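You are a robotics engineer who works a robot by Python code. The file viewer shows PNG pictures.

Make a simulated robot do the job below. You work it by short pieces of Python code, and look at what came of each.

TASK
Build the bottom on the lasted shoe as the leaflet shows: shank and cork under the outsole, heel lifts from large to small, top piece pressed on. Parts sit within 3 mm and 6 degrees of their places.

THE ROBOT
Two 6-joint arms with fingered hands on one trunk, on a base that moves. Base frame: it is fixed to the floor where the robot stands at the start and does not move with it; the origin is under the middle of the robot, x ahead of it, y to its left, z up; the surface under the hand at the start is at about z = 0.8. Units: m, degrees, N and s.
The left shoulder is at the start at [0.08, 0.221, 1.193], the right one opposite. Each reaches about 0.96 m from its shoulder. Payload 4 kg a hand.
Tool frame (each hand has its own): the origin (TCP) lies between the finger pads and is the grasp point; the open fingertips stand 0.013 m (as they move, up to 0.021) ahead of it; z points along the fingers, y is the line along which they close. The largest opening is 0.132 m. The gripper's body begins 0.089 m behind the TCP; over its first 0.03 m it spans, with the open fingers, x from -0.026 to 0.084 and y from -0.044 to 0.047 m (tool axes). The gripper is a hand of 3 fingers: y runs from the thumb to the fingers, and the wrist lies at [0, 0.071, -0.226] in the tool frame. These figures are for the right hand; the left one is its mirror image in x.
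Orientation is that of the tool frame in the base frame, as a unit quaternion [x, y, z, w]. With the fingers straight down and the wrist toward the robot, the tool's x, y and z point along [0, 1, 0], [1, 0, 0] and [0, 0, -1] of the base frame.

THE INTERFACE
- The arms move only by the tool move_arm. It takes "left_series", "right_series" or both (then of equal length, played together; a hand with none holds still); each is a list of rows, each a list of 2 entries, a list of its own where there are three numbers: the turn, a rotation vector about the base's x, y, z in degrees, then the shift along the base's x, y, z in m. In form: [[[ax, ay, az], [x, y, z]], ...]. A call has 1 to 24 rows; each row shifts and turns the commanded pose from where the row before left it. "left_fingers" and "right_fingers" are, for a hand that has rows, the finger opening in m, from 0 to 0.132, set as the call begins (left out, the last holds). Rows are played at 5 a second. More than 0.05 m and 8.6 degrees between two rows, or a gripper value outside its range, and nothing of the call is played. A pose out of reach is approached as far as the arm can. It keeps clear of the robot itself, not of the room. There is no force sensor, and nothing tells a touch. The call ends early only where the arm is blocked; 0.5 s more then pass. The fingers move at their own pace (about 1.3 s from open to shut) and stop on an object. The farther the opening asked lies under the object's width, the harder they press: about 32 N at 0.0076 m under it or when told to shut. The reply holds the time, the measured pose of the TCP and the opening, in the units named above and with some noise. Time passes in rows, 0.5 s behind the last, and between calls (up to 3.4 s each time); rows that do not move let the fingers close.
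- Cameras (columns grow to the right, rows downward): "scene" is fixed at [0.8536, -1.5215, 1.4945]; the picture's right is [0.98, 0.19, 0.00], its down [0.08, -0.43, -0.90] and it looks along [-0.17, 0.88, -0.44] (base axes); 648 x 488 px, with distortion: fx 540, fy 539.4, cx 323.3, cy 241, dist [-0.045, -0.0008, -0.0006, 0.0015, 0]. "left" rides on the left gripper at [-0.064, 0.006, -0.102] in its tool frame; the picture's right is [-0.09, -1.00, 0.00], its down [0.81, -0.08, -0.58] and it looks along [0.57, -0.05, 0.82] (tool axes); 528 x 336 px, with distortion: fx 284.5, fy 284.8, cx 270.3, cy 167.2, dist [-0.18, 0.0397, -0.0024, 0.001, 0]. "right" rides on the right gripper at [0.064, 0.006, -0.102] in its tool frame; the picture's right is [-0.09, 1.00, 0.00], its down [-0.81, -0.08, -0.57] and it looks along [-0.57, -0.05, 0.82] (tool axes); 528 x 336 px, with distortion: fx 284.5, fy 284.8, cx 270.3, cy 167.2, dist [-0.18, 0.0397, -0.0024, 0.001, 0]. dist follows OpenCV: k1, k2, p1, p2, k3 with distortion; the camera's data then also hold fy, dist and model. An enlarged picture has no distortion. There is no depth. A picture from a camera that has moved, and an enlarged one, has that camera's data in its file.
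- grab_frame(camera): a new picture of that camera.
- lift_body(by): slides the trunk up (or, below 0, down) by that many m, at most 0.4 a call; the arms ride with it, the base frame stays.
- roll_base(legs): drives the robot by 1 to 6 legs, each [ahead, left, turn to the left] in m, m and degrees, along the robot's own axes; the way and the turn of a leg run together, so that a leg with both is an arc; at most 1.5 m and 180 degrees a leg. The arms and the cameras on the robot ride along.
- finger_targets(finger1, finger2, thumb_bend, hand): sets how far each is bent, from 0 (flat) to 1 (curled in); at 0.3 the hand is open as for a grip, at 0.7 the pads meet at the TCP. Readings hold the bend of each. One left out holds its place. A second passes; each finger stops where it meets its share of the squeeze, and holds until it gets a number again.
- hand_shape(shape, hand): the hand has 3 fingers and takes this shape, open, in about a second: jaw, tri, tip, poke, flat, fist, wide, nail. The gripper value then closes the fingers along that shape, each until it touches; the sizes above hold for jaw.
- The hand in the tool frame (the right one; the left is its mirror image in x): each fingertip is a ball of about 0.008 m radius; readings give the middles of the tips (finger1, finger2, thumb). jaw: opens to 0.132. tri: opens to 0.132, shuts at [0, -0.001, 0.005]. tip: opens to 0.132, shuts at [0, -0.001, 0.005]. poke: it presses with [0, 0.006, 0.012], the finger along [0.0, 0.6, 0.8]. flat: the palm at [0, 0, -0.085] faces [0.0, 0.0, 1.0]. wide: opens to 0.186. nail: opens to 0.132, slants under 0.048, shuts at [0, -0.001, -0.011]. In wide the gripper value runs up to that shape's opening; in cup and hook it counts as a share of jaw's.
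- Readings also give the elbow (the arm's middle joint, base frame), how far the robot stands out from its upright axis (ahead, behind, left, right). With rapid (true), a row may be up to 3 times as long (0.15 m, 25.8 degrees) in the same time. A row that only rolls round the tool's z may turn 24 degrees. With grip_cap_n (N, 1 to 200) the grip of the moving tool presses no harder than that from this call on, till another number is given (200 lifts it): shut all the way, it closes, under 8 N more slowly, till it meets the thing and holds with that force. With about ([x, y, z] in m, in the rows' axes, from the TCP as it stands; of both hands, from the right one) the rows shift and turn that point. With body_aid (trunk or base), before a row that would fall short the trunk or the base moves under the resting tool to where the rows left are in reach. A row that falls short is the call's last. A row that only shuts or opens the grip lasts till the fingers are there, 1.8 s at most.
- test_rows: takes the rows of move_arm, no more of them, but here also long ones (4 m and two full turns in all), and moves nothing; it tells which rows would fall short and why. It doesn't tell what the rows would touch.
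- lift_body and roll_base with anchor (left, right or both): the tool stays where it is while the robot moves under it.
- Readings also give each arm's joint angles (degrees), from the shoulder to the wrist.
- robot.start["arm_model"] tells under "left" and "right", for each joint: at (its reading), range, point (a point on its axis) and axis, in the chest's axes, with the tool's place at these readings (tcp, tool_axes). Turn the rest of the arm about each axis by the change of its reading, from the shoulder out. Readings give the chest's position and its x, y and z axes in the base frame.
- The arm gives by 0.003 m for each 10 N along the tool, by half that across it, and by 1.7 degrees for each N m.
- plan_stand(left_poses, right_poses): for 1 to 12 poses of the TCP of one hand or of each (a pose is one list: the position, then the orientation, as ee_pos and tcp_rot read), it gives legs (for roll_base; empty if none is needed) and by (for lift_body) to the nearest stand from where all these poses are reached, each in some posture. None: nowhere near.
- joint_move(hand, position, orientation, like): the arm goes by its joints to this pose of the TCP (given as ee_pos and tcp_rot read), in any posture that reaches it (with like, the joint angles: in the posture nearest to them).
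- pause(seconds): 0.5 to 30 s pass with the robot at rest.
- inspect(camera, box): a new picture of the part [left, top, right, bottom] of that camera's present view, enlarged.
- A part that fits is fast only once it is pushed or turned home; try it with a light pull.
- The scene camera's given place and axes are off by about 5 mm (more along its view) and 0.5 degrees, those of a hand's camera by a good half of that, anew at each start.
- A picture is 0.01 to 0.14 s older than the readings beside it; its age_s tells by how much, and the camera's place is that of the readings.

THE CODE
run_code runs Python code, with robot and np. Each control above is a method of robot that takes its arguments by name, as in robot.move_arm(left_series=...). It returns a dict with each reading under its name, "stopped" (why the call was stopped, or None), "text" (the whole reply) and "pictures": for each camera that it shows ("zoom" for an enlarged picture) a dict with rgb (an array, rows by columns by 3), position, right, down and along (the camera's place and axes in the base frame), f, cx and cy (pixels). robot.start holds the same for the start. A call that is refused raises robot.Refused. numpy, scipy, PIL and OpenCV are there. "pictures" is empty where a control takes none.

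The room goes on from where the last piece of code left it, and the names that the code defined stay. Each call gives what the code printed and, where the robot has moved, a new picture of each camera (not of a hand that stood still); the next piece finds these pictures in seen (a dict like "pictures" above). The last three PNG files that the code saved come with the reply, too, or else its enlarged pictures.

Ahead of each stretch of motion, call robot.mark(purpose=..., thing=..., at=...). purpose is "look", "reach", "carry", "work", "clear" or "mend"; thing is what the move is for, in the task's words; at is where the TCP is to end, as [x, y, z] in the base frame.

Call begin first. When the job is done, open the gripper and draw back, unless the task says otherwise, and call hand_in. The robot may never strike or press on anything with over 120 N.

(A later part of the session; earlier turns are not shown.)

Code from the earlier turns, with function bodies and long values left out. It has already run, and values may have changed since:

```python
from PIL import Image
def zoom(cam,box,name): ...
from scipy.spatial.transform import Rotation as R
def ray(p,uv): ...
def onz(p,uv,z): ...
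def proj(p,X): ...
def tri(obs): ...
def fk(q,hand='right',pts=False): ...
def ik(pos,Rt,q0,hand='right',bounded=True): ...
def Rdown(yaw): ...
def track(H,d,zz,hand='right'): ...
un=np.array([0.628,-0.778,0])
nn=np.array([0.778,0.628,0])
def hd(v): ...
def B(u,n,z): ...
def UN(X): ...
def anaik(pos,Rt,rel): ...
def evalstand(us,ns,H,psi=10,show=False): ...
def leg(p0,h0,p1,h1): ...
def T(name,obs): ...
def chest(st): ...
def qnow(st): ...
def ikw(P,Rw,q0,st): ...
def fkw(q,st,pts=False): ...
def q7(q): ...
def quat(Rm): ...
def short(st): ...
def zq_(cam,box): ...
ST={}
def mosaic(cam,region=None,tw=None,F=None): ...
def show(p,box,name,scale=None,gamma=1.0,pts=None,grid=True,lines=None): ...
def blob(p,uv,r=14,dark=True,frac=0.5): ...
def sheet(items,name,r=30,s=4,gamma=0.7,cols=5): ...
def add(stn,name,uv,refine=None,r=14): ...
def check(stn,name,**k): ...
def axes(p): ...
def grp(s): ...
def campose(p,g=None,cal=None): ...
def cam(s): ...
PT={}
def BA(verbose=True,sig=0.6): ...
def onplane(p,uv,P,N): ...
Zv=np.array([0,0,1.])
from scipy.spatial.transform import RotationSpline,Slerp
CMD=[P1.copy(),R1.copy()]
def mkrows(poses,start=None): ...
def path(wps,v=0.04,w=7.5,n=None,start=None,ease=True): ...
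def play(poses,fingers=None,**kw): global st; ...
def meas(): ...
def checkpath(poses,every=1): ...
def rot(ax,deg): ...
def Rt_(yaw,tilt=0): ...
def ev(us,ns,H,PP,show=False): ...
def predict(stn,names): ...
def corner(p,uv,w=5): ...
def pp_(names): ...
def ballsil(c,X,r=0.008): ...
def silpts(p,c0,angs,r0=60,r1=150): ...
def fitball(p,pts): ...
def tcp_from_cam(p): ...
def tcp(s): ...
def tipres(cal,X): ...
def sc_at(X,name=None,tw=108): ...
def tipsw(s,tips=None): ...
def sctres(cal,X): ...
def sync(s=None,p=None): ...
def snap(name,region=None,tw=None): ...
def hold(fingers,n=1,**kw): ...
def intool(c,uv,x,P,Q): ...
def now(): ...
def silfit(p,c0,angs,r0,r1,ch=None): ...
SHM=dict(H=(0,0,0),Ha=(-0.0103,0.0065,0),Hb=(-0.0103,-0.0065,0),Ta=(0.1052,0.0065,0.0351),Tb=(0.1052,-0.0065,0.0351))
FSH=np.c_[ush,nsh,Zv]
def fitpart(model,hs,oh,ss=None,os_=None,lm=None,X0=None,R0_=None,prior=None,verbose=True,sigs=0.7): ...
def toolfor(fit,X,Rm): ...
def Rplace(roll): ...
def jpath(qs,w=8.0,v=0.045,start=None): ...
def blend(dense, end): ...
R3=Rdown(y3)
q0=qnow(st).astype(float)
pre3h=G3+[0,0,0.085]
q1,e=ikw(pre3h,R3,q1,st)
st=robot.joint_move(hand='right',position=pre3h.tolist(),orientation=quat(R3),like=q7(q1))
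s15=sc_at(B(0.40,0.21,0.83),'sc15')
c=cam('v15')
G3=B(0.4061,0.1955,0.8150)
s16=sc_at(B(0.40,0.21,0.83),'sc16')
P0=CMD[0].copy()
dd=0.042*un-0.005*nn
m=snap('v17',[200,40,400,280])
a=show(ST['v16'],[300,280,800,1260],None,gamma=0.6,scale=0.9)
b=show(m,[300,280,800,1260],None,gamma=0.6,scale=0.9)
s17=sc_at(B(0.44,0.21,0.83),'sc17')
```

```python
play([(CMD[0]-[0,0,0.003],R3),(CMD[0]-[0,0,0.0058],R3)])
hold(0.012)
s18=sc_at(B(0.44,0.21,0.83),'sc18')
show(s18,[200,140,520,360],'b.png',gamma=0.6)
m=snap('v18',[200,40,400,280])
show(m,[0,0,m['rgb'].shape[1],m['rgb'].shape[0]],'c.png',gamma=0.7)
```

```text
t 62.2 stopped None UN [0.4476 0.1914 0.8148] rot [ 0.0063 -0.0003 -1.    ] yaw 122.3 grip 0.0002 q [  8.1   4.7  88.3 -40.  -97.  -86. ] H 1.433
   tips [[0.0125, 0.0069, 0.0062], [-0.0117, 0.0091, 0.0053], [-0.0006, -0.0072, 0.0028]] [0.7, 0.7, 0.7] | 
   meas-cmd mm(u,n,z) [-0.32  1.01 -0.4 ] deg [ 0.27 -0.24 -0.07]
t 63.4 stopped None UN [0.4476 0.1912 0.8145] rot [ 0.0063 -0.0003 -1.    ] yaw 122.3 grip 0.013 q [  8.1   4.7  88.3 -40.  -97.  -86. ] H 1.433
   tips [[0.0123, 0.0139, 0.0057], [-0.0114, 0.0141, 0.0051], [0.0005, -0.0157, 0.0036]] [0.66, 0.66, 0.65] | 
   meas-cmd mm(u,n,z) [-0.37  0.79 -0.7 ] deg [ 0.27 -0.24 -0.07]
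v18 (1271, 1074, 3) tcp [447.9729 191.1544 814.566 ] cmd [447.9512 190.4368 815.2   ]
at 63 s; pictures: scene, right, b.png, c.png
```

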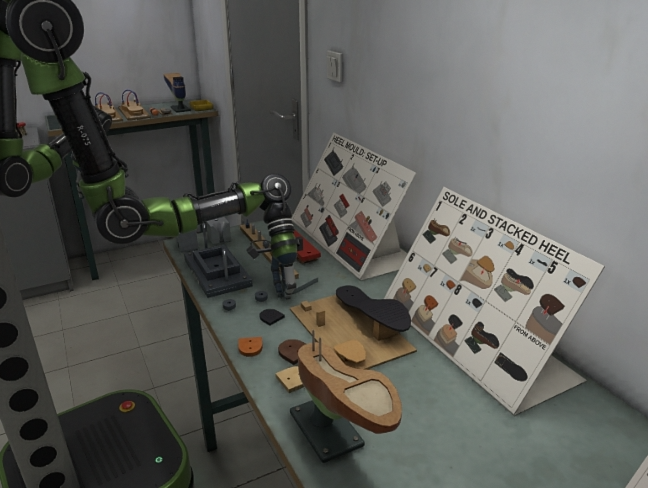

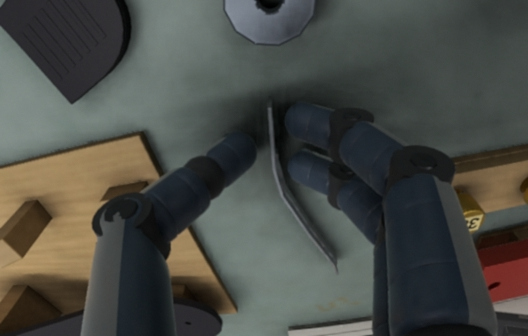

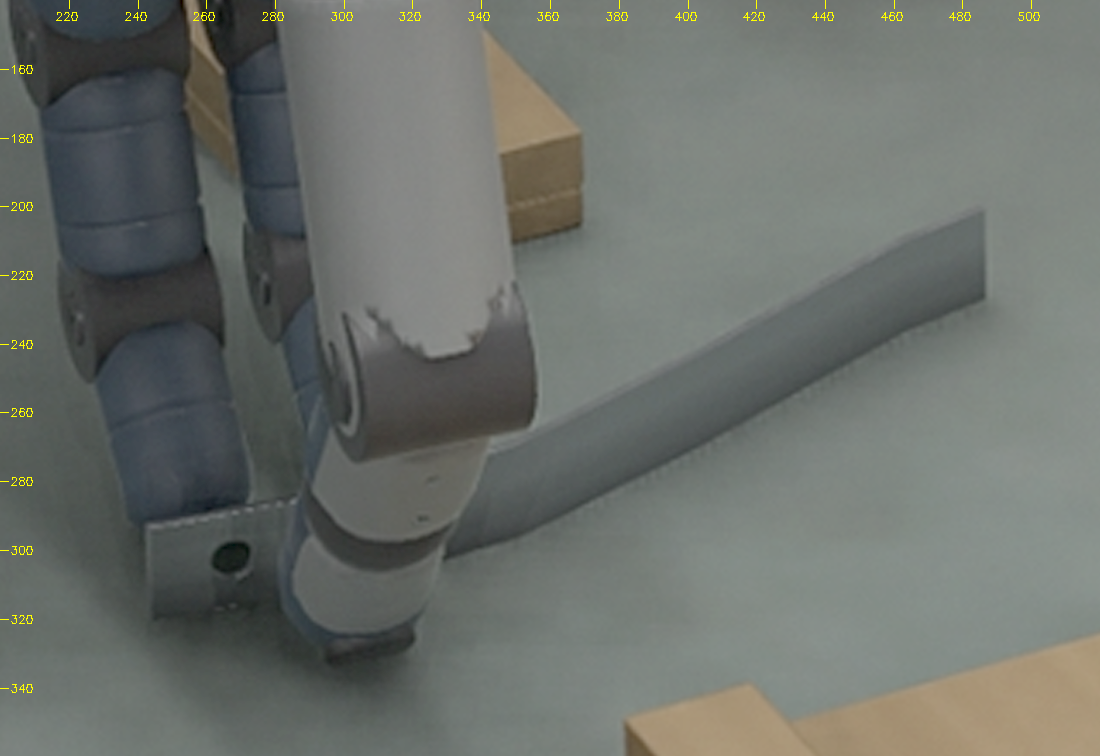

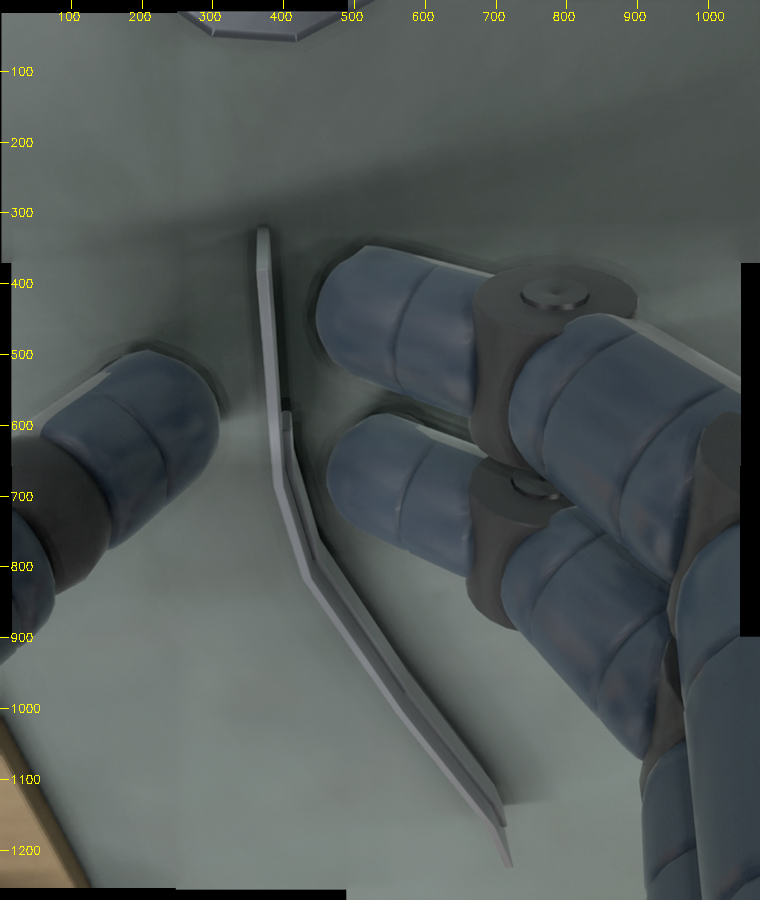

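```python
c=cam('v18');TE=np.array([onz(c,uv,0.8135) for uv in [(372,385),(394,688),(436,815),(565,995),(700,1166),(719,1222)]]);print((UN(TE)*1000).round(1))
s18=cam('sc18');BE=np.array([onz(s18,uv,0.8005) for uv in [(244.3,320.3),(352,296),(460,240),(486.7,227)]]);print((UN(BE)*1000).round(1))
print('seg lengths',np.linalg.norm(np.diff(TE,axis=0),axis=1)*1000,[round(hd(d),1) for d in np.diff(TE,axis=0)])
dsl=TE[3]-TE[2];dsl/=np.linalg.norm(dsl)
G4=TE[2]+dsl*0.019;G4[2]=0.8147;R4=Rdown(hd(dsl)+90);print(UN(G4),hd(dsl)+90)
# waist of the shoe from the view above
c=cam('v7');SPROF=np.array([(0.79,0.9386),(0.873,0.9386),(0.8874,0.9416),(0.9168,0.9553),(0.9463,0.9712),(0.9595,0.9753),(0.976,0.9778)])
def onshoe(c,uv):
    z=0.95
    for i in range(20): X=onz(c,uv,z);z=0.5*z+0.5*np.interp(UN(X)[0],SPROF[:,0],SPROF[:,1])
    return X
for uv in [(1112,1190),(1125,1330),(1078,860),(1035,730),(880,450),(1540,1270),(1532,680),(1590,420)]: print(uv,(UN(onshoe(c,uv))*1000).round(1))
c=cam('v2')
for uv in [(1406,750),(1404,650),(1403,560),(1412,490),(1440,400),(1475,290)]: print(uv,(UN(onshoe(c,uv))*1000).round(1))
show(ST['v2'],[1080,250,1540,950],'a.png',gamma=0.7)
```

```text
[[444.7 171.1 813.5]
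 [448.9 200.  813.5]
 [447.9 215.7 813.5]
 [439.  243.4 813.5]
 [427.2 276.4 813.5]
 [425.7 288.2 813.5]]
[[446.8 171.1 800.5]
 [450.5 217.  800.5]
 [431.9 275.7 800.5]
 [427.8 290.4 800.5]]
seg lengths [29.256  15.6609 29.1632 34.9963 11.9407] [np.float64(30.8), np.float64(42.4), np.float64(56.6), np.float64(58.7), np.float64(45.9)]
[0.4421 0.2338 0.8147] 146.6235644930442
(1112, 1190) [853.3 104.8 938.6]
(1125, 1330) [832.7 105.3 938.6]
(1078, 860) [899.8 102.4 947.4]
(1035, 730) [916.2 104.2 955. ]
(880, 450) [946.  113.5 971. ]
(1540, 1270) [837.1  46.9 938.6]
(1532, 680) [916.5  45.4 955.2]
(1590, 420) [942.   39.7 968.9]
(1406, 750) [844.9  45.9 938.6]
(1404, 650) [866.   46.4 938.6]
(1403, 560) [884.4  47.2 941. ]
(1412, 490) [898.   46.9 946.5]
(1440, 400) [913.9  43.6 953.9]
(1475, 290) [931.3  40.1 963.1]
at 63 s; pictures: a.png
```

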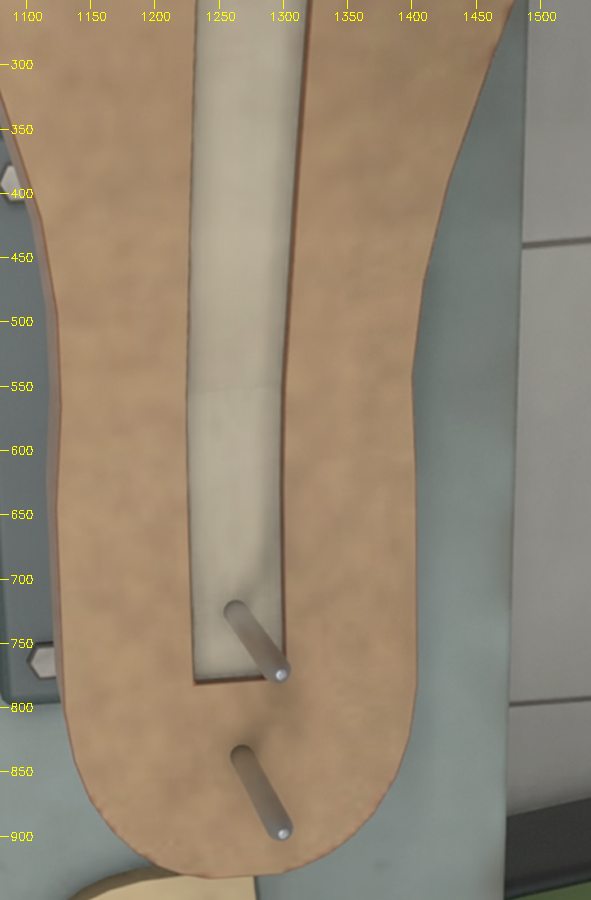

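```python
HS=[((0,-0.009,0.004),.011),((0,-0.016,-0.008),.010),((0,-0.023,-0.02),.010),((0,-0.031,-0.035),.011),((0,-0.04,-0.05),.013),((0,-0.035,-0.07),.013),((0,-0.03,-0.09),.013),((0,0,-0.125),.048),((0.068,0.006,-0.112),.026),((0,0.035,-0.175),.045),((0,0.071,-0.226),.06)]
for sx in(1,-1): HS+=[((sx*.012,.008,.005),.010),((sx*.012,.026,-.007),.010),((sx*.012,.04,-.038),.013),((sx*.012,.028,-.09),.012)]
def boxd(p,lo,hi): return np.linalg.norm(np.maximum(np.maximum(np.array(lo)-p,p-np.array(hi)),0))
OBST={'bench':((0,0,0.7),(2,0.7,0.8005)),'heel':((0.80,0.046,0.8),(0.885,0.105,0.941)),'waist':((0.885,0.044,0.8),(0.92,0.106,0.957)),'fore':((0.92,0.03,0.8),(1.05,0.125,0.98)),'pins':((0.826,0.073,0.8),(0.855,0.078,0.982)),
'post':((0.594,0.2,0.8),(0.607,0.216,0.838)),'sole':((0.5,0.26,0.8),(0.76,0.37,0.87)),'pegs':((0.05,0.22,0.8),(0.387,0.256,0.832)),'mould':((0.17,0.02,0.8),(0.37,0.14,0.9))}
def clear(poses,extra=(),skip=()):
    best={}
    for i,(P,Q) in enumerate(poses):
        for t,r in list(HS)+list(extra):
            p=UN(P+Q@np.array(t))
            for k,(lo,hi) in OBST.items():
                if k in skip: continue
                d=boxd(p,lo,hi)-r
                if k not in best or d<best[k][0]: best[k]=(round(float(d),3),i,t)
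    return best
sl=np.radians(24.9)
Rnom=np.c_[[-np.cos(sl),-np.sin(sl),0],[0,0,1.],[-np.sin(sl),np.cos(sl),0]]  # columns: part x, n, top in the tool frame
print(np.linalg.det(Rnom))
Rnom=rot([1,0,0],9)@Rnom;print('far edge dir in tool',Rnom[:,1])
gp=np.array([0.0522,-0.004,0.0104]);nom=dict(Rt=Rnom,Xt=np.array([0,0,0.0045])-Rnom@gp)
def partR(psi,rho,pitch=0): return rot(Zv,-psi)@FSH@rot([0,1,0],pitch)@rot([1,0,0],-rho)
Rp=partR(20,9);Ph,Qh=toolfor(nom,PT['pinF']+[0,0,0.015],Rp);print(UN(Ph),Qh.T@np.c_[un,nn,Zv])
qg,e=ikw(G4,R4,qnow(st),st);print(qg,e)
qh,e=ikw(Ph,Qh,np.array([89,14,92,31,-77,-86.]),st);print(qh,e)
sl_=Slerp([0,1],R.from_matrix([R4,Qh]));print('turn',np.degrees((R.from_matrix(Qh@R4.T)).magnitude()))
def Qi(t): return sl_(t).as_matrix()
wps=[(G4+[0,0,0.012],R4),(B(0.47,0.22,0.875),Qi(0.2)),(B(0.56,0.17,0.97),Qi(0.55)),(B(0.70,0.10,1.035),Qi(0.9)),(Ph-0.06*un+[0,0,0.03],Qh),(Ph,Qh)]
pc=path(wps,v=0.04,w=8.2,start=(G4,R4));print(len(pc));checkpath(pc,2)
ex=[(tuple(nom['Xt']+Rnom@np.array(p)),0.007) for p in [(-0.006,0,0),(0.03,0,0.002),(0.1,0,0.033)]]
print(clear(pc[1:],ex))
```

```text
1.0000000000000002
far edge dir in tool [ 0.     -0.1564  0.9877]
[0.899  0.0507 1.0071] [[-0.8727  0.2553 -0.4159]
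 [-0.3946  0.1319  0.9093]
 [ 0.287   0.9576 -0.0144]]
[   7.6423    7.0331   85.0472  -38.6365  -81.2864 -103.9042] 1.5980701384277102e-09
[ 91.2373   6.5723  91.3575  40.8865 -61.9232 -85.0094] 2.6484358562200423e-10
turn 125.40335321264251
21
0 [0.4424 0.2336 0.8326] [   8.    6.   89.  -38.  -83. -104.] err 0.0 margin 31.7
2 [0.4597 0.2251 0.8631] [ 14.   0. 101. -32. -83. -97.] err 0.0 margin 32.4
4 [0.4846 0.212  0.8951] [ 21.  -6. 111. -25. -80. -90.] err 0.0 margin 34.9
6 [0.5166 0.1939 0.9323] [ 30. -11. 120. -18. -76. -85.] err 0.0 margin 27.4
8 [0.5546 0.1727 0.9662] [ 41. -16. 125.  -8. -72. -81.] err 0.0 margin 21.8
10 [0.5985 0.1494 0.9969] [ 53. -18. 128.   4. -68. -79.] err 0.0 margin 19.3
12 [0.6508 0.1229 1.0245] [ 66. -19. 127.  16. -65. -78.] err 0.0 margin 19.7
14 [0.7103 0.0953 1.0353] [ 77. -16. 123.  27. -64. -76.] err 0.0 margin 24.4
16 [0.7858 0.0652 1.0367] [ 86.  -8. 114.  35. -66. -80.] err 0.0 margin 20.8
18 [0.8601 0.0485 1.0317] [ 91.   1. 102.  39. -66. -81.] err 0.0 margin 16.2
20 [0.899  0.0507 1.0071] [ 91.   7.  91.  41. -62. -85.] err 0.0 margin 15.8
{'bench': (0.025, 0, (np.float64(0.05716873409078518), np.float64(0.01425973938294604), np.float64(0.010808381344493669))), 'heel': (0.042, 19, (0, -0.023, -0.02)), 'waist': (0.023, 19, (0, -0.023, -0.02)), 'fore': (0.009, 19, (0, -0.023, -0.02)), 'pins': (0.007, 19, (np.float64(0.05716873409078518), np.float64(0.01425973938294604), np.float64(0.010808381344493669))), 'post': (0.097, 2, (0, -0.04, -0.05)), 'sole': (0.025, 0, (0, -0.031, -0.035)), 'pegs': (0.034, 0, (-0.012, 0.026, -0.007)), 'mould': (0.067, 0, (0.012, 0.04, -0.038))}
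at 63 s; pictures: none, as the robot has not moved
```

```python
sync('v18');CMD[0]=CMD[0]+np.array([0,0,0.0002])
mid=(TE[2]*0.85+TE[1]*0.15);mid=mid-0.0008*un;mid[2]=0.8165
off=0.0003*un
play(path([(mid+off,Rdown(135)),(G4+off+[0,0,0.001],R4),(G4+off,R4)],v=0.012,w=6))
m=snap('v19',[200,20,400,280])
show(m,[0,0,m['rgb'].shape[1],m['rgb'].shape[0]],'c.png',gamma=0.7)
s19=sc_at(B(0.44,0.21,0.83),'sc19')
show(s19,[200,140,520,360],'b.png',gamma=0.6)
```

```text
t 65.2 stopped None UN [0.4426 0.2331 0.8153] rot [-0.006  -0.01   -0.9999] yaw 146.56 grip 0.0131 q [   7.7    7.2   85.2  -38.8  -81.9 -104.3] H 1.433
   tips [[0.0122, 0.0143, 0.0047], [-0.0114, 0.0141, 0.0051], [0.0001, -0.0142, 0.0041]] [0.66, 0.66, 0.66] | 
   meas-cmd mm(u,n,z) [ 0.2  -0.61  0.6 ] deg [-0.63 -0.23 -0.06]
v19 (1388, 1100, 3) tcp [443.1701 233.7552 814.3748] cmd [442.4114 233.7604 814.7   ]
at 65 s; pictures: scene, right, c.png, b.png
```

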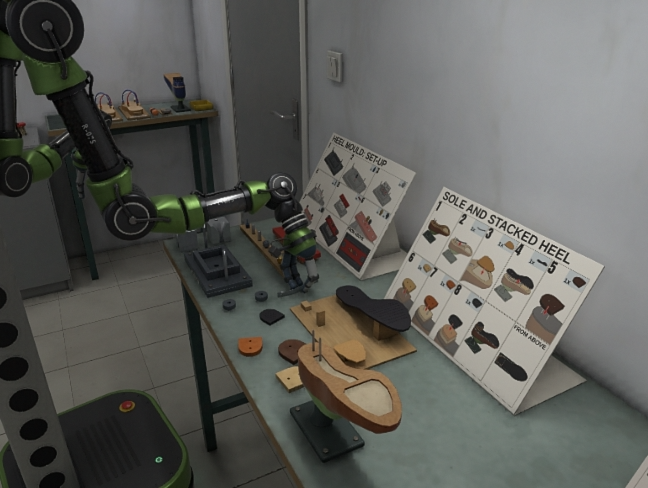

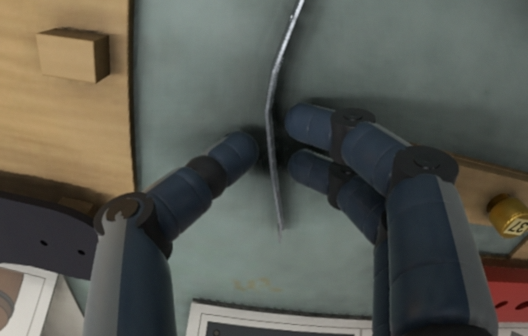

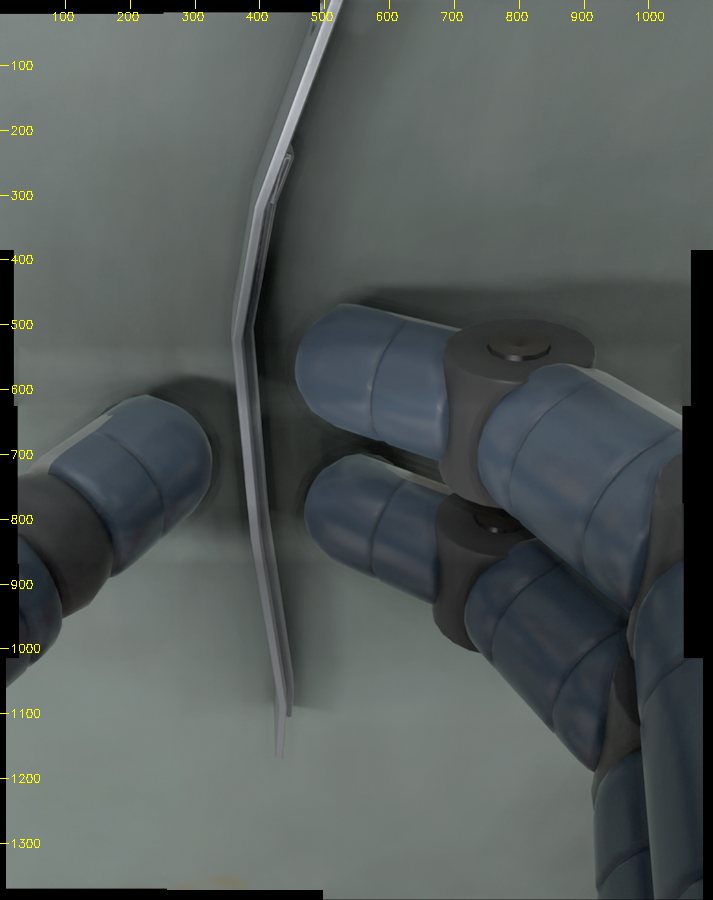

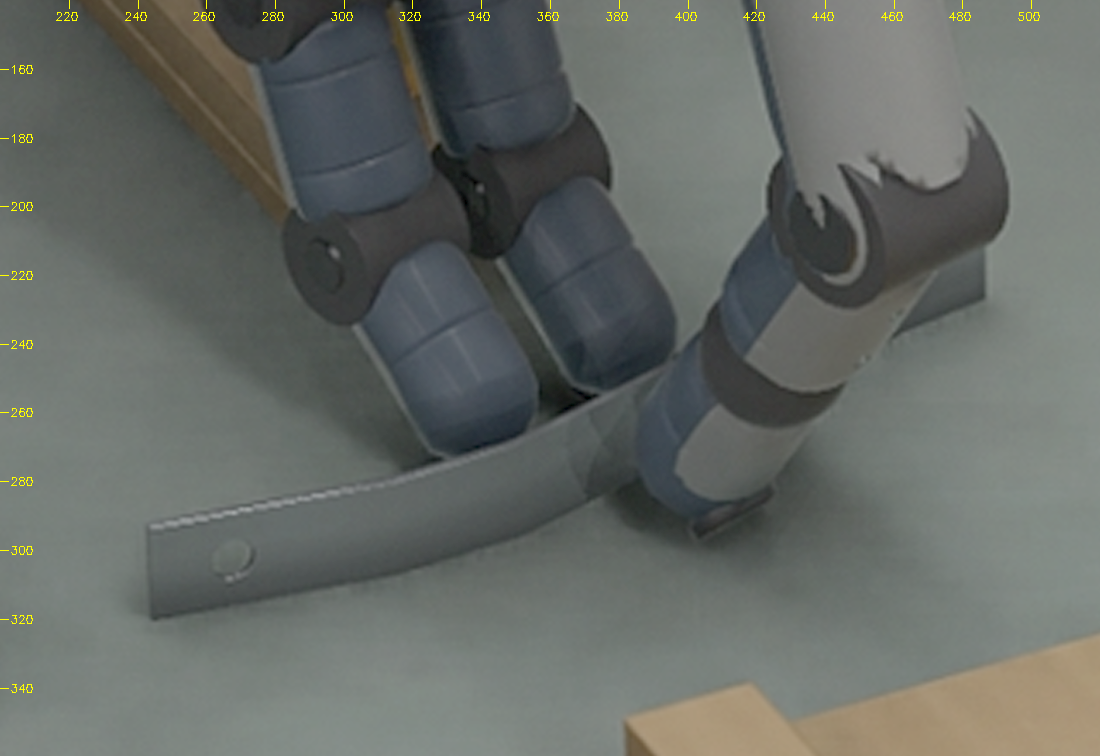

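```python
hold(0.0,grip_cap_n=10)
m=snap('v20',[200,0,400,280])
show(m,[0,0,m['rgb'].shape[1],m['rgb'].shape[0]],'c.png',gamma=0.7)
s20=sc_at(B(0.44,0.21,0.83),'sc20')
show(s20,[200,140,520,360],'b.png',gamma=0.6)
```

```text
t 66.5 stopped None UN [0.4429 0.233  0.8156] rot [-0.006  -0.01   -0.9999] yaw 146.46 grip 0.0001 q [   7.7    7.2   85.3  -38.8  -82.  -104.3] H 1.433
   tips [[0.0127, 0.0067, 0.005], [-0.0125, 0.0073, 0.0058], [0.0, -0.0082, 0.0045]] [0.7, 0.7, 0.71] | 
   meas-cmd mm(u,n,z) [ 0.49 -0.72  0.9 ] deg [-0.63 -0.23 -0.16]
v20 (1509, 1133, 3) tcp [443.441  233.7185 814.6747] cmd [442.4114 233.7604 814.7   ]
at 66 s; pictures: scene, right, c.png, b.png
```

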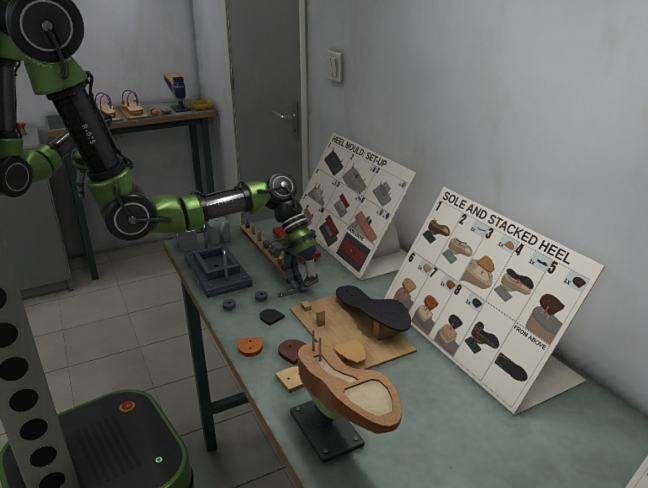

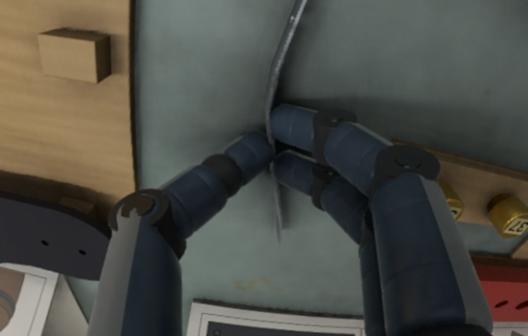

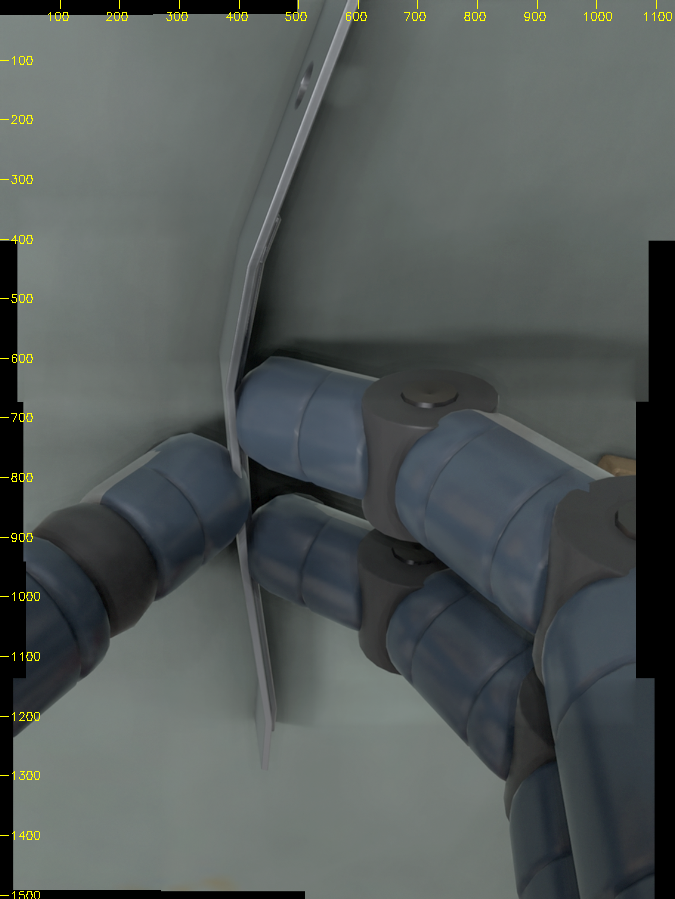

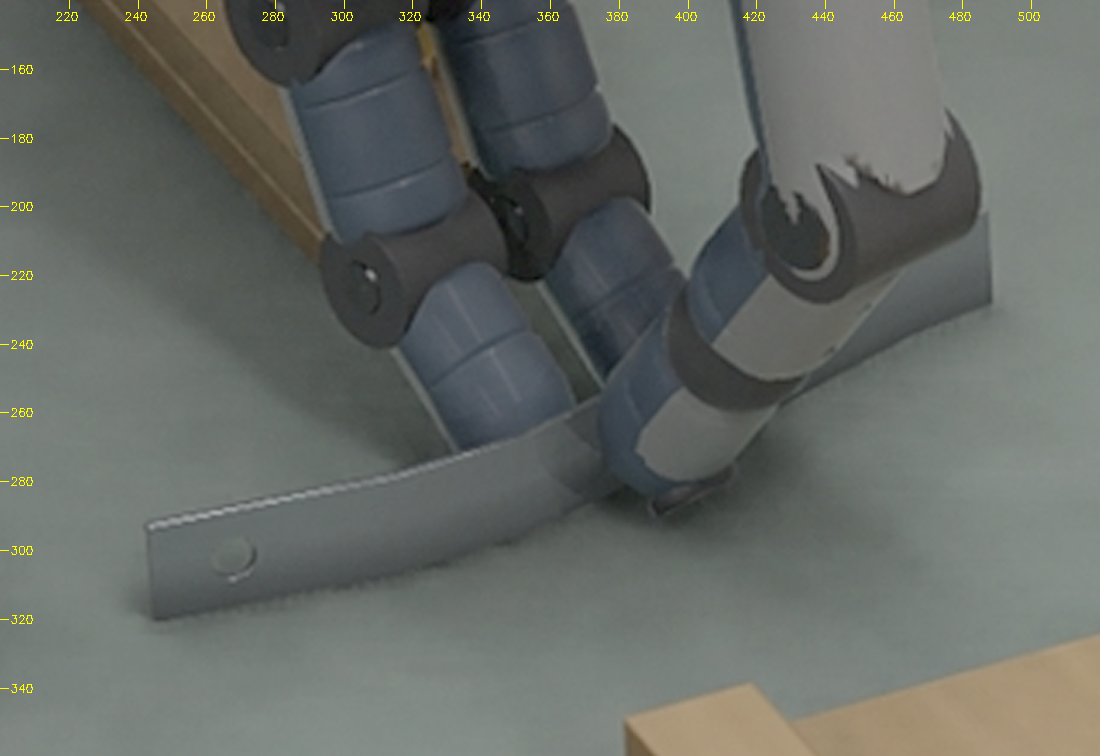

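```python
robot.mark(purpose='carry',thing='shank',at=(Ph-[0,0,0.035]).tolist())
play([(CMD[0]+[0,0,0.004],R4),(CMD[0]+[0,0,0.012],R4)])
m=snap('v21',[200,0,400,280])
a=show(ST['v20'],[300,0,700,1350],None,gamma=0.6,scale=0.68);b=show(m,[300,0,700,1350],None,gamma=0.6,scale=0.68)
Image.fromarray(np.hstack([a,b])).save('c.png')
s21=sc_at(B(0.44,0.21,0.83),'sc21')
show(s21,[200,140,520,360],'b.png',gamma=0.6)
```

```text
t 67.5 stopped None UN [0.4427 0.2339 0.8266] rot [-0.0042 -0.0091 -0.9999] yaw 146.46 grip 0.0001 q [   7.8    7.1   87.3  -38.6  -83.5 -105.6] H 1.433
   tips [[0.0127, 0.0067, 0.005], [-0.0122, 0.0063, 0.0061], [-0.0001, -0.0076, 0.0039]] [0.7, 0.71, 0.71] | 
   meas-cmd mm(u,n,z) [ 0.26  0.1  -0.1 ] deg [-0.51 -0.25 -0.16]
v21 (1509, 1133, 3) tcp [442.6072 234.0286 825.9118] cmd [442.4114 233.7604 826.7   ]
at 68 s; pictures: scene, right, c.png, b.png
```

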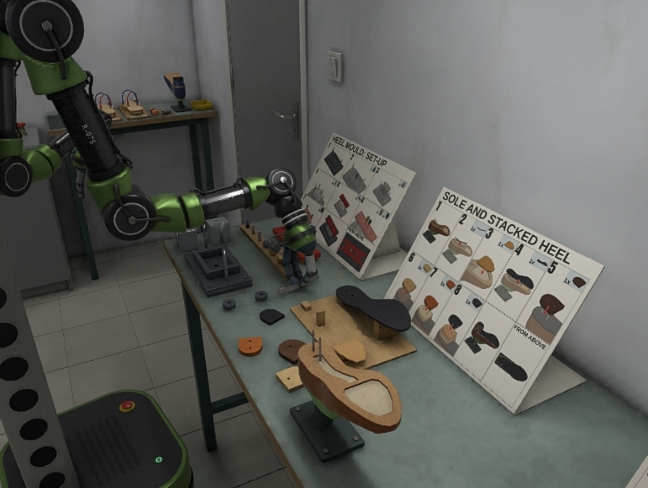

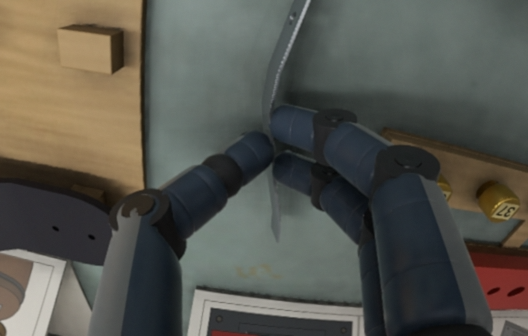

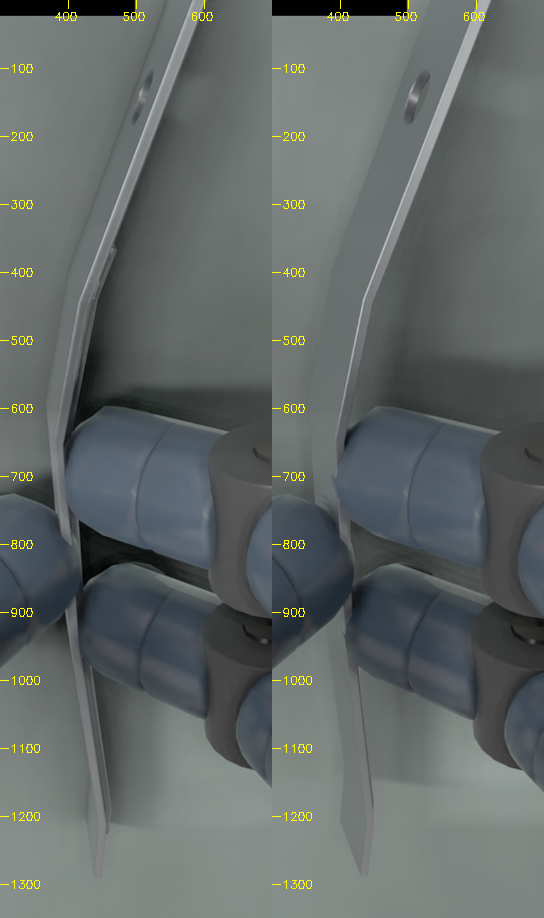

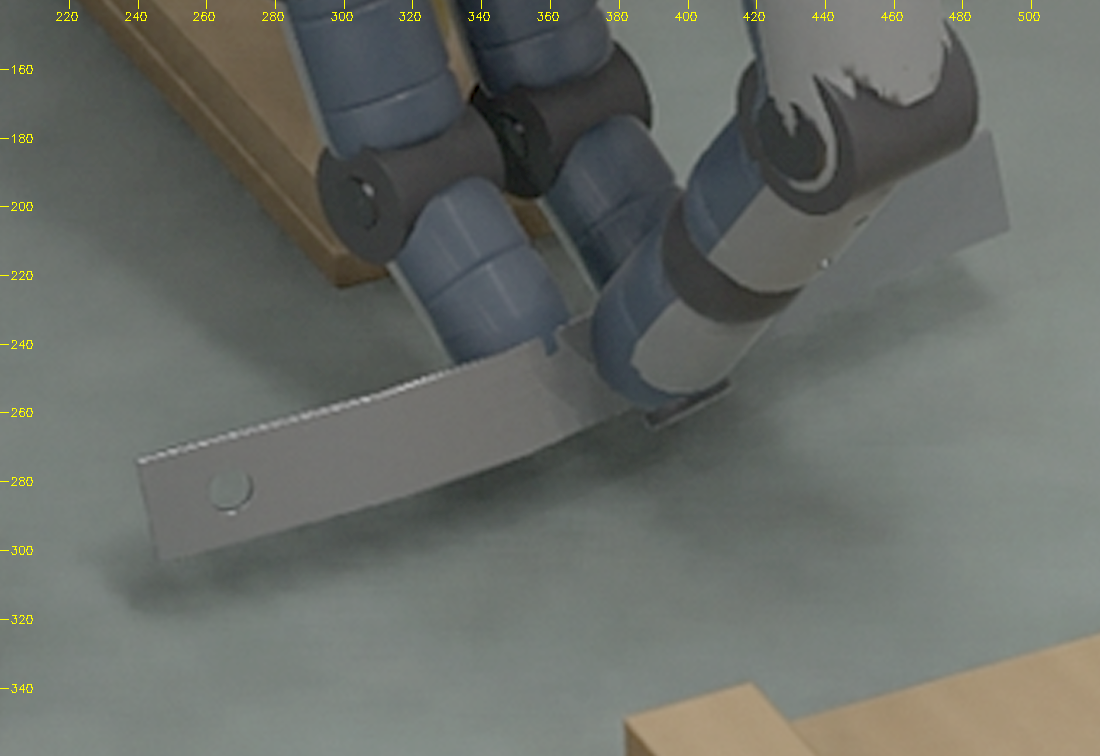

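```python
SHU={k:(v[0],v[1],v[2]-0.0012) for k,v in SHM.items()}
R00=np.c_[TE[1]-TE[0],[0,0,-1],[0,0,0]].astype(float);R00[:,0]/=np.linalg.norm(R00[:,0]);R00[:,2]=np.cross(R00[:,0],R00[:,1])
def rep(f):
    print(' part axes in tool',f['Rt'].T.round(3).tolist())
    for nm,t in zip(('f1','f2','th'),[(0.012,0.0066,0.0055),(-0.012,0.0066,0.0055),(0,-0.0078,0.0035)]): print('  ',nm,'centre in part frame',(f['Rt'].T@(np.array(t)-f['Xt'])*1000).round(1))
f20=fitpart(SHU,'v20',dict(H=(511,142),Tb=(441,1289)),'sc20',dict(Hb=(242.5,293.5),Ha=(245,320.3),H=(268,301.3),Tb=(487.5,201.5),Ta=(488.5,228)),X0=B(0.446,0.181,0.807),R0_=R00);rep(f20)
f21=fitpart(SHU,'v21',dict(H=(513,143),Tb=(433,1287),Ta=(403,1210)),'sc21',dict(Hb=(240,274.5),Ha=(246,304),H=(267,282.5),Tb=(488,177.5),Ta=(493.7,206.5)),X0=B(0.446,0.181,0.817),R0_=R00);rep(f21)
show(ST['v21'],[300,560,620,1000],'a.png',gamma=0.55)
show(ST['sc21'],[320,200,430,290],'b.png',gamma=0.6)
```

```text
part [446.7  181.52 806.72] +- [0.22 0.62 0.45] rot(roll u,pitch n,yaw) [-74.7  -66.43  61.21] +- [1.59 0.14 0.54]
tcp [443.9  234.33 814.81] corr [0.77 0.03 0.14] [ 0.    0.   -0.08] res {'hH': [0.6, 0.2], 'hTb': [-0.6, 0.0], 'sHb': [0.5, -1.0], 'sHa': [0.4, 0.6], 'sH': [0.3, 0.5], 'sTb': [-0.9, -0.5], 'sTa': [-0.6, 0.4]}
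 part axes in tool [[-0.902, -0.432, -0.025], [0.002, -0.061, 0.998], [-0.432, 0.9, 0.056]]
   f1 centre in part frame [38.2 -2.6 10.9]
   f2 centre in part frame [59.9 -2.7 21.3]
   th centre in part frame [55.3 -3.7  3. ]
part [445.38 182.07 814.58] +- [0.22 0.63 0.44] rot(roll u,pitch n,yaw) [-79.49 -74.67  51.39] +- [0.71 0.13 0.25]
tcp [443.   234.54 826.03] corr [0.65 0.01 0.12] [-0.03  0.03 -0.09] res {'hH': [0.6, 0.4], 'hTb': [0.0, 3.0], 'hTa': [-0.6, -3.2], 'sHb': [0.1, -0.2], 'sHa': [0.6, 0.4], 'sH': [0.3, 0.2], 'sTb': [-0.7, -0.2], 'sTa': [-0.7, -0.2]}
 part axes in tool [[-0.89, -0.441, -0.116], [0.003, -0.259, 0.966], [-0.456, 0.859, 0.232]]
   f1 centre in part frame [38.2 -4.4 10.4]
   f2 centre in part frame [59.5 -4.5 21.3]
   th centre in part frame [55.4 -2.7  3. ]
at 68 s; pictures: a.png, b.png
```

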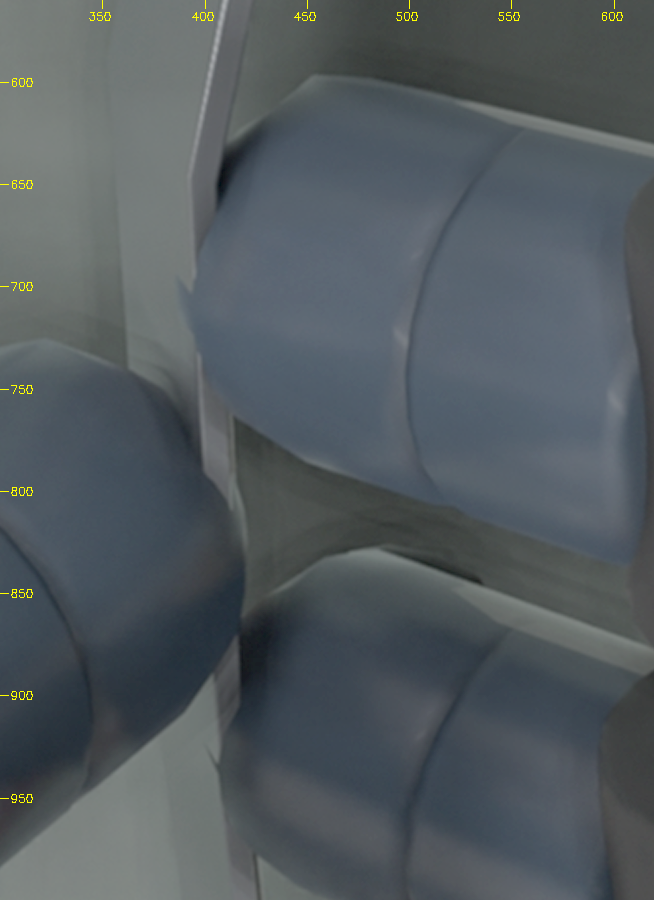

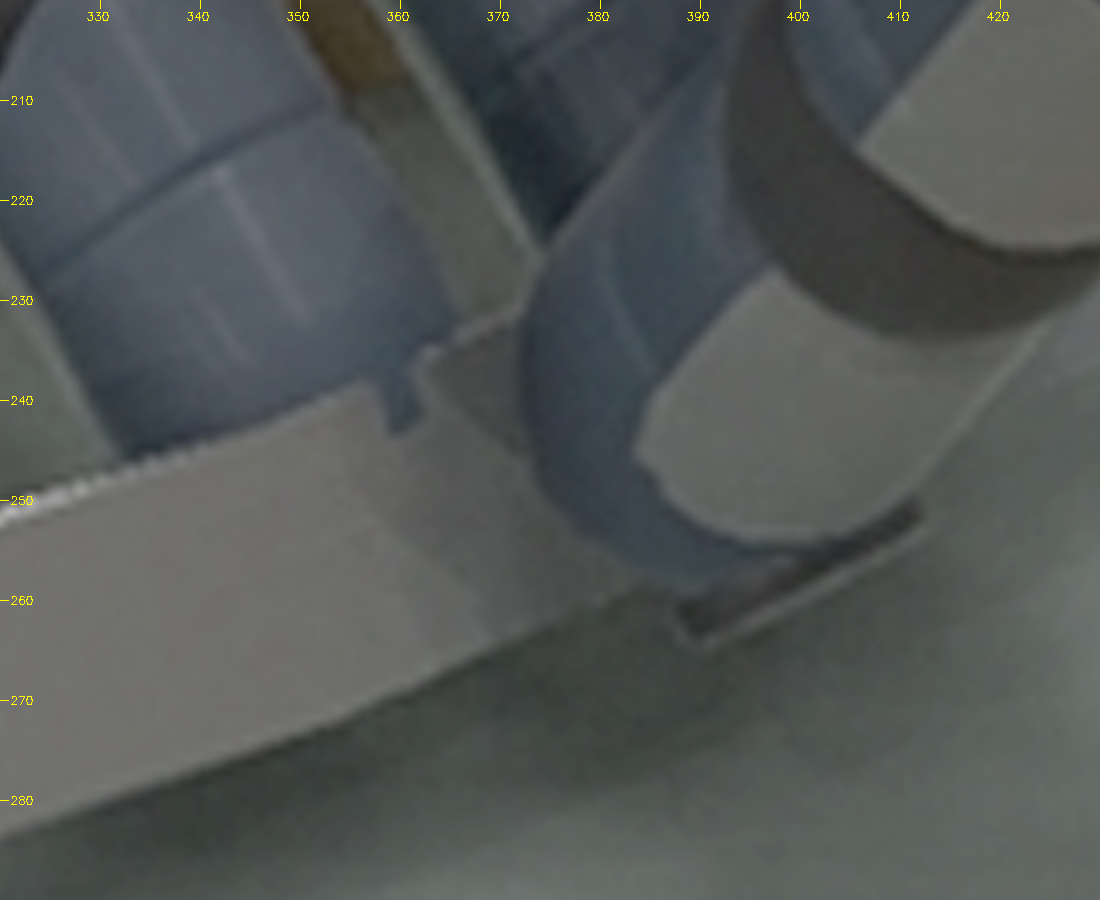

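```python
robot.mark(purpose='mend',thing='shank',at=G4.tolist())
play([(CMD[0]-[0,0,0.008],R4),(CMD[0]-[0,0,0.0118],R4)],grip_cap_n=1.5)
hold(0.005)
m=snap('v22',[200,0,400,280])
show(m,[300,0,700,1350],'c.png',gamma=0.6,scale=0.68)
s22=sc_at(B(0.44,0.21,0.83),'sc22')
show(s22,[200,140,520,360],'b.png',gamma=0.6)
```

```text
t 68.6 stopped None UN [0.4424 0.2323 0.8152] rot [-0.0042 -0.0091 -0.9999] yaw 146.46 grip 0.0012 q [   7.8    7.1   85.4  -38.8  -82.  -104.3] H 1.433
   tips [[0.0125, 0.0078, 0.0047], [-0.0122, 0.0063, 0.0061], [0.0004, -0.0085, 0.0039]] [0.7, 0.71, 0.69] | 
   meas-cmd mm(u,n,z) [ 0.01 -1.49  0.3 ] deg [-0.51 -0.25 -0.16]
t 69.8 stopped None UN [0.4418 0.2323 0.8149] rot [-0.006  -0.01   -0.9999] yaw 146.46 grip 0.0051 q [   7.7    7.1   85.4  -38.8  -82.  -104.3] H 1.433
   tips [[0.0114, 0.0086, 0.0032], [-0.0114, 0.0109, 0.0055], [-0.0003, -0.0111, 0.0026]] [0.69, 0.69, 0.68] | 
   meas-cmd mm(u,n,z) [-0.63 -1.48  0.  ] deg [-0.63 -0.23 -0.16]
v22 (1509, 1133, 3) tcp [443.0133 232.4069 814.048 ] cmd [442.4114 233.7604 814.9   ]
at 70 s; pictures: scene, right, c.png, b.png
```

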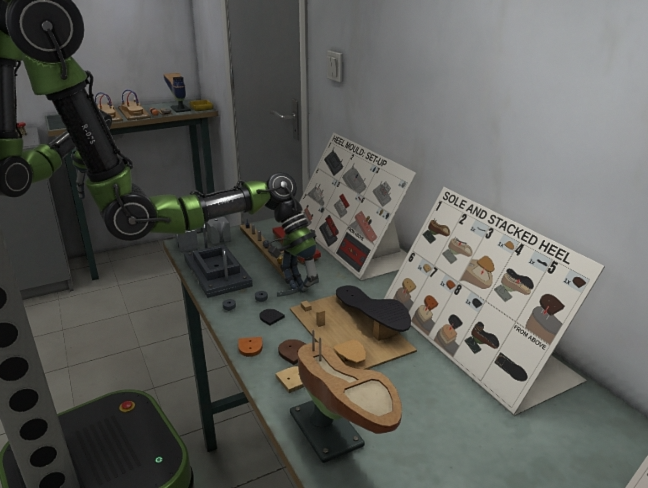

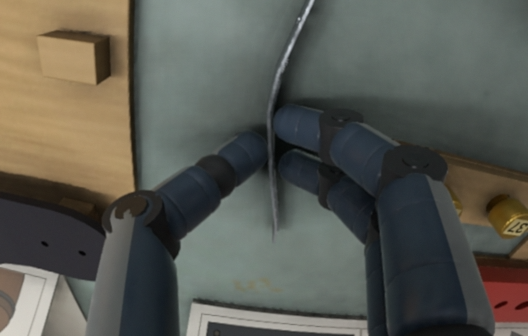

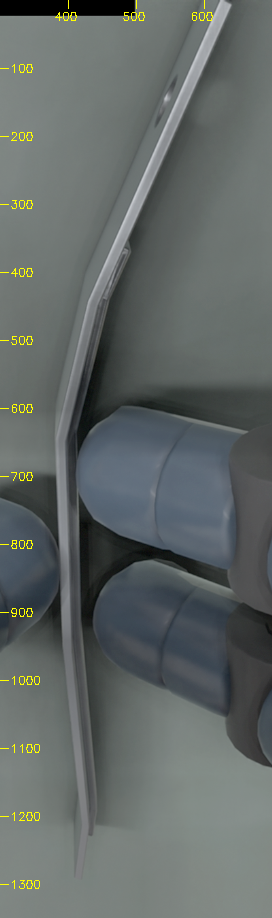

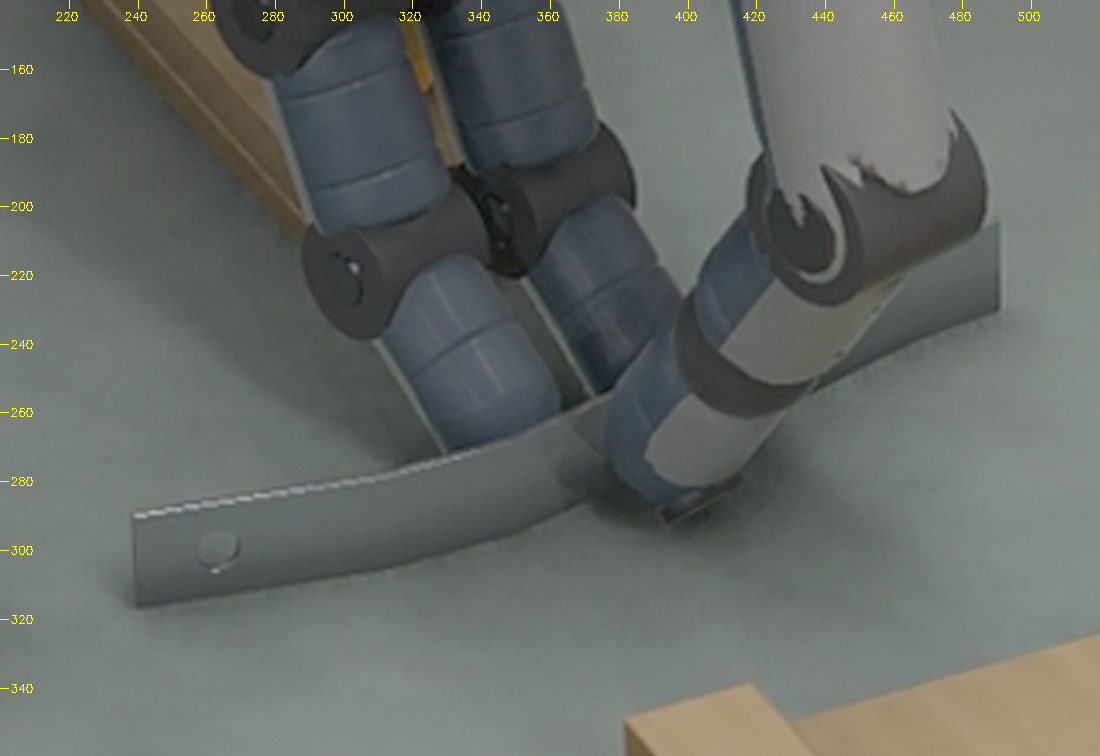

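```python
c=cam('v14');print('sole heel outline',[(UN(onz(c,uv,0.8275))*1000).round(1).tolist() for uv in [(45,420),(110,443),(170,448),(230,432),(280,390),(310,320)]])
print('board edge',[(UN(onz(c,uv,0.805))*1000).round(1).tolist() for uv in [(752,641),(400,524),(205,455)]])
c=cam('v22');TE=np.array([onz(c,uv,0.8135) for uv in [(632,5),(437,440),(397,640),(402,950),(421,1205),(413,1290)]]);print((UN(TE)*1000).round(1))
P22,Q22=tcp('v22');TEt=(TE-P22)@Q22;print((TEt*1000).round(1))
R5=Rdown(191.0);G5=B(0.4848,0.2675,0.8149)
print((UN(G5+TEt@R5.T)*1000).round(1))
W1=B(0.452,0.266,0.816)
pp=path([(CMD[0]+[0,0,0.001],rot(Zv,3)@R4),(W1,R5),(B(0.458,0.2675,0.826),R5),(B(0.481,0.2675,0.826),R5),(G5+[0,0,0.0035],R5)],v=0.014,w=8.2);print(len(pp));checkpath(pp,3)
for P,Q in pp: print((UN(P+TEt[[0,5]]@Q.T)*1000).round(0).tolist())
```

```text
sole heel outline [[511.3, 322.7, 827.5], [511.0, 310.5, 827.5], [513.9, 299.6, 827.5], [520.8, 289.4, 827.5], [531.9, 282.0, 827.5], [546.6, 279.4, 827.5]]
board edge [[507.0, 174.9, 805.0], [507.0, 256.6, 805.0], [507.9, 298.6, 805.0]]
[[442.4 170.  813.5]
 [448.1 198.3 813.5]
 [447.7 214.  813.5]
 [441.  243.3 813.5]
 [432.1 274.9 813.5]
 [430.1 287.9 813.5]]
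[[ 59.3  19.3   1. ]
 [ 34.1   5.3   0.8]
 [ 19.    1.    0.7]
 [-11.   -1.3   0.5]
 [-43.8  -2.3   0.2]
 [-56.8  -4.3   0.1]]
[[528.  222.6 813.9]
 [512.3 246.7 814.1]
 [500.9 257.6 814.2]
 [475.5 273.7 814.4]
 [447.1 290.  814.7]
 [436.5 297.8 814.8]]
11
0 [0.4424 0.2338 0.8159] [   8.    6.   86.  -38.  -79. -108.] err 0.0 margin 36.0
3 [0.4452 0.2489 0.816 ] [  10.    5.   88.  -30.  -66. -128.] err 0.0 margin 43.5
6 [0.4538 0.2669 0.8199] [  14.    6.   87.  -18.  -57. -152.] err 0.0 margin 20.0
9 [0.483  0.2674 0.8235] [  18.    7.   87.  -15.  -56. -157.] err 0.0 margin 15.3
10 [0.4846 0.2674 0.8184] [  18.    7.   86.  -15.  -55. -157.] err 0.0 margin 15.3
[[446.0, 172.0, 815.0], [425.0, 288.0, 816.0]]
[[455.0, 175.0, 815.0], [419.0, 288.0, 816.0]]
[[463.0, 183.0, 815.0], [414.0, 290.0, 816.0]]
[[472.0, 193.0, 815.0], [409.0, 293.0, 816.0]]
[[481.0, 204.0, 815.0], [406.0, 296.0, 816.0]]
[[490.0, 215.0, 815.0], [404.0, 297.0, 816.0]]
[[497.0, 222.0, 819.0], [406.0, 297.0, 820.0]]
[[506.0, 223.0, 825.0], [415.0, 298.0, 826.0]]
[[520.0, 223.0, 825.0], [429.0, 298.0, 826.0]]
[[526.0, 223.0, 822.0], [435.0, 298.0, 823.0]]
[[528.0, 223.0, 817.0], [436.0, 298.0, 818.0]]
at 70 s; pictures: none, as the robot has not moved
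```

```python
G5=B(0.4848,0.2693,0.8149);W1=B(0.452,0.268,0.8162)
hold(0.0004,grip_cap_n=1.5)
pp=path([(CMD[0]+[0,0,0.0012],rot(Zv,3)@R4),(W1,R5),(B(0.458,0.2693,0.826),R5),(B(0.481,0.2693,0.826),R5),(G5+[0,0,0.0035],R5)],v=0.014,w=8.2)
play(pp)
m=snap('v23',[200,0,400,280])
show(m,[0,0,m['rgb'].shape[1],m['rgb'].shape[0]],'c.png',gamma=0.6)
s23=sc_at(B(0.485,0.26,0.82),'sc23')
show(s23,[180,140,480,340],'b.png',gamma=0.6)
```

```text
t 70.7 stopped None UN [0.4416 0.232  0.8154] rot [-0.0069 -0.0083 -0.9999] yaw 146.46 grip 0.0005 q [   7.7    7.1   85.4  -38.8  -82.  -104.3] H 1.4329
   tips [[0.0114, 0.0089, 0.0049], [-0.0114, 0.0083, 0.0056], [0.0001, -0.01, 0.0041]] [0.7, 0.7, 0.7] | 
   meas-cmd mm(u,n,z) [-0.82 -1.72  0.5 ] deg [-0.61 -0.12 -0.16]
t 73.2 stopped None UN [0.4859 0.2698 0.8187] rot [-0.0007 -0.0072 -1.    ] yaw 191.12 grip 0.0013 q [  18.     6.9   86.3  -14.9  -55.7 -157. ] H 1.433
   tips [[0.0114, 0.0089, 0.0049], [-0.0119, 0.0072, 0.0051], [0.0008, -0.0094, 0.0041]] [0.7, 0.7, 0.69] | 
   meas-cmd mm(u,n,z) [1.28 0.55 0.3 ] deg [-0.29 -0.29  0.12]
v23 (1509, 1133, 3) tcp [483.6153 269.4481 819.3813] cmd [484.639  269.2106 818.4   ]
at 73 s; pictures: scene, right, c.png, b.png
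```

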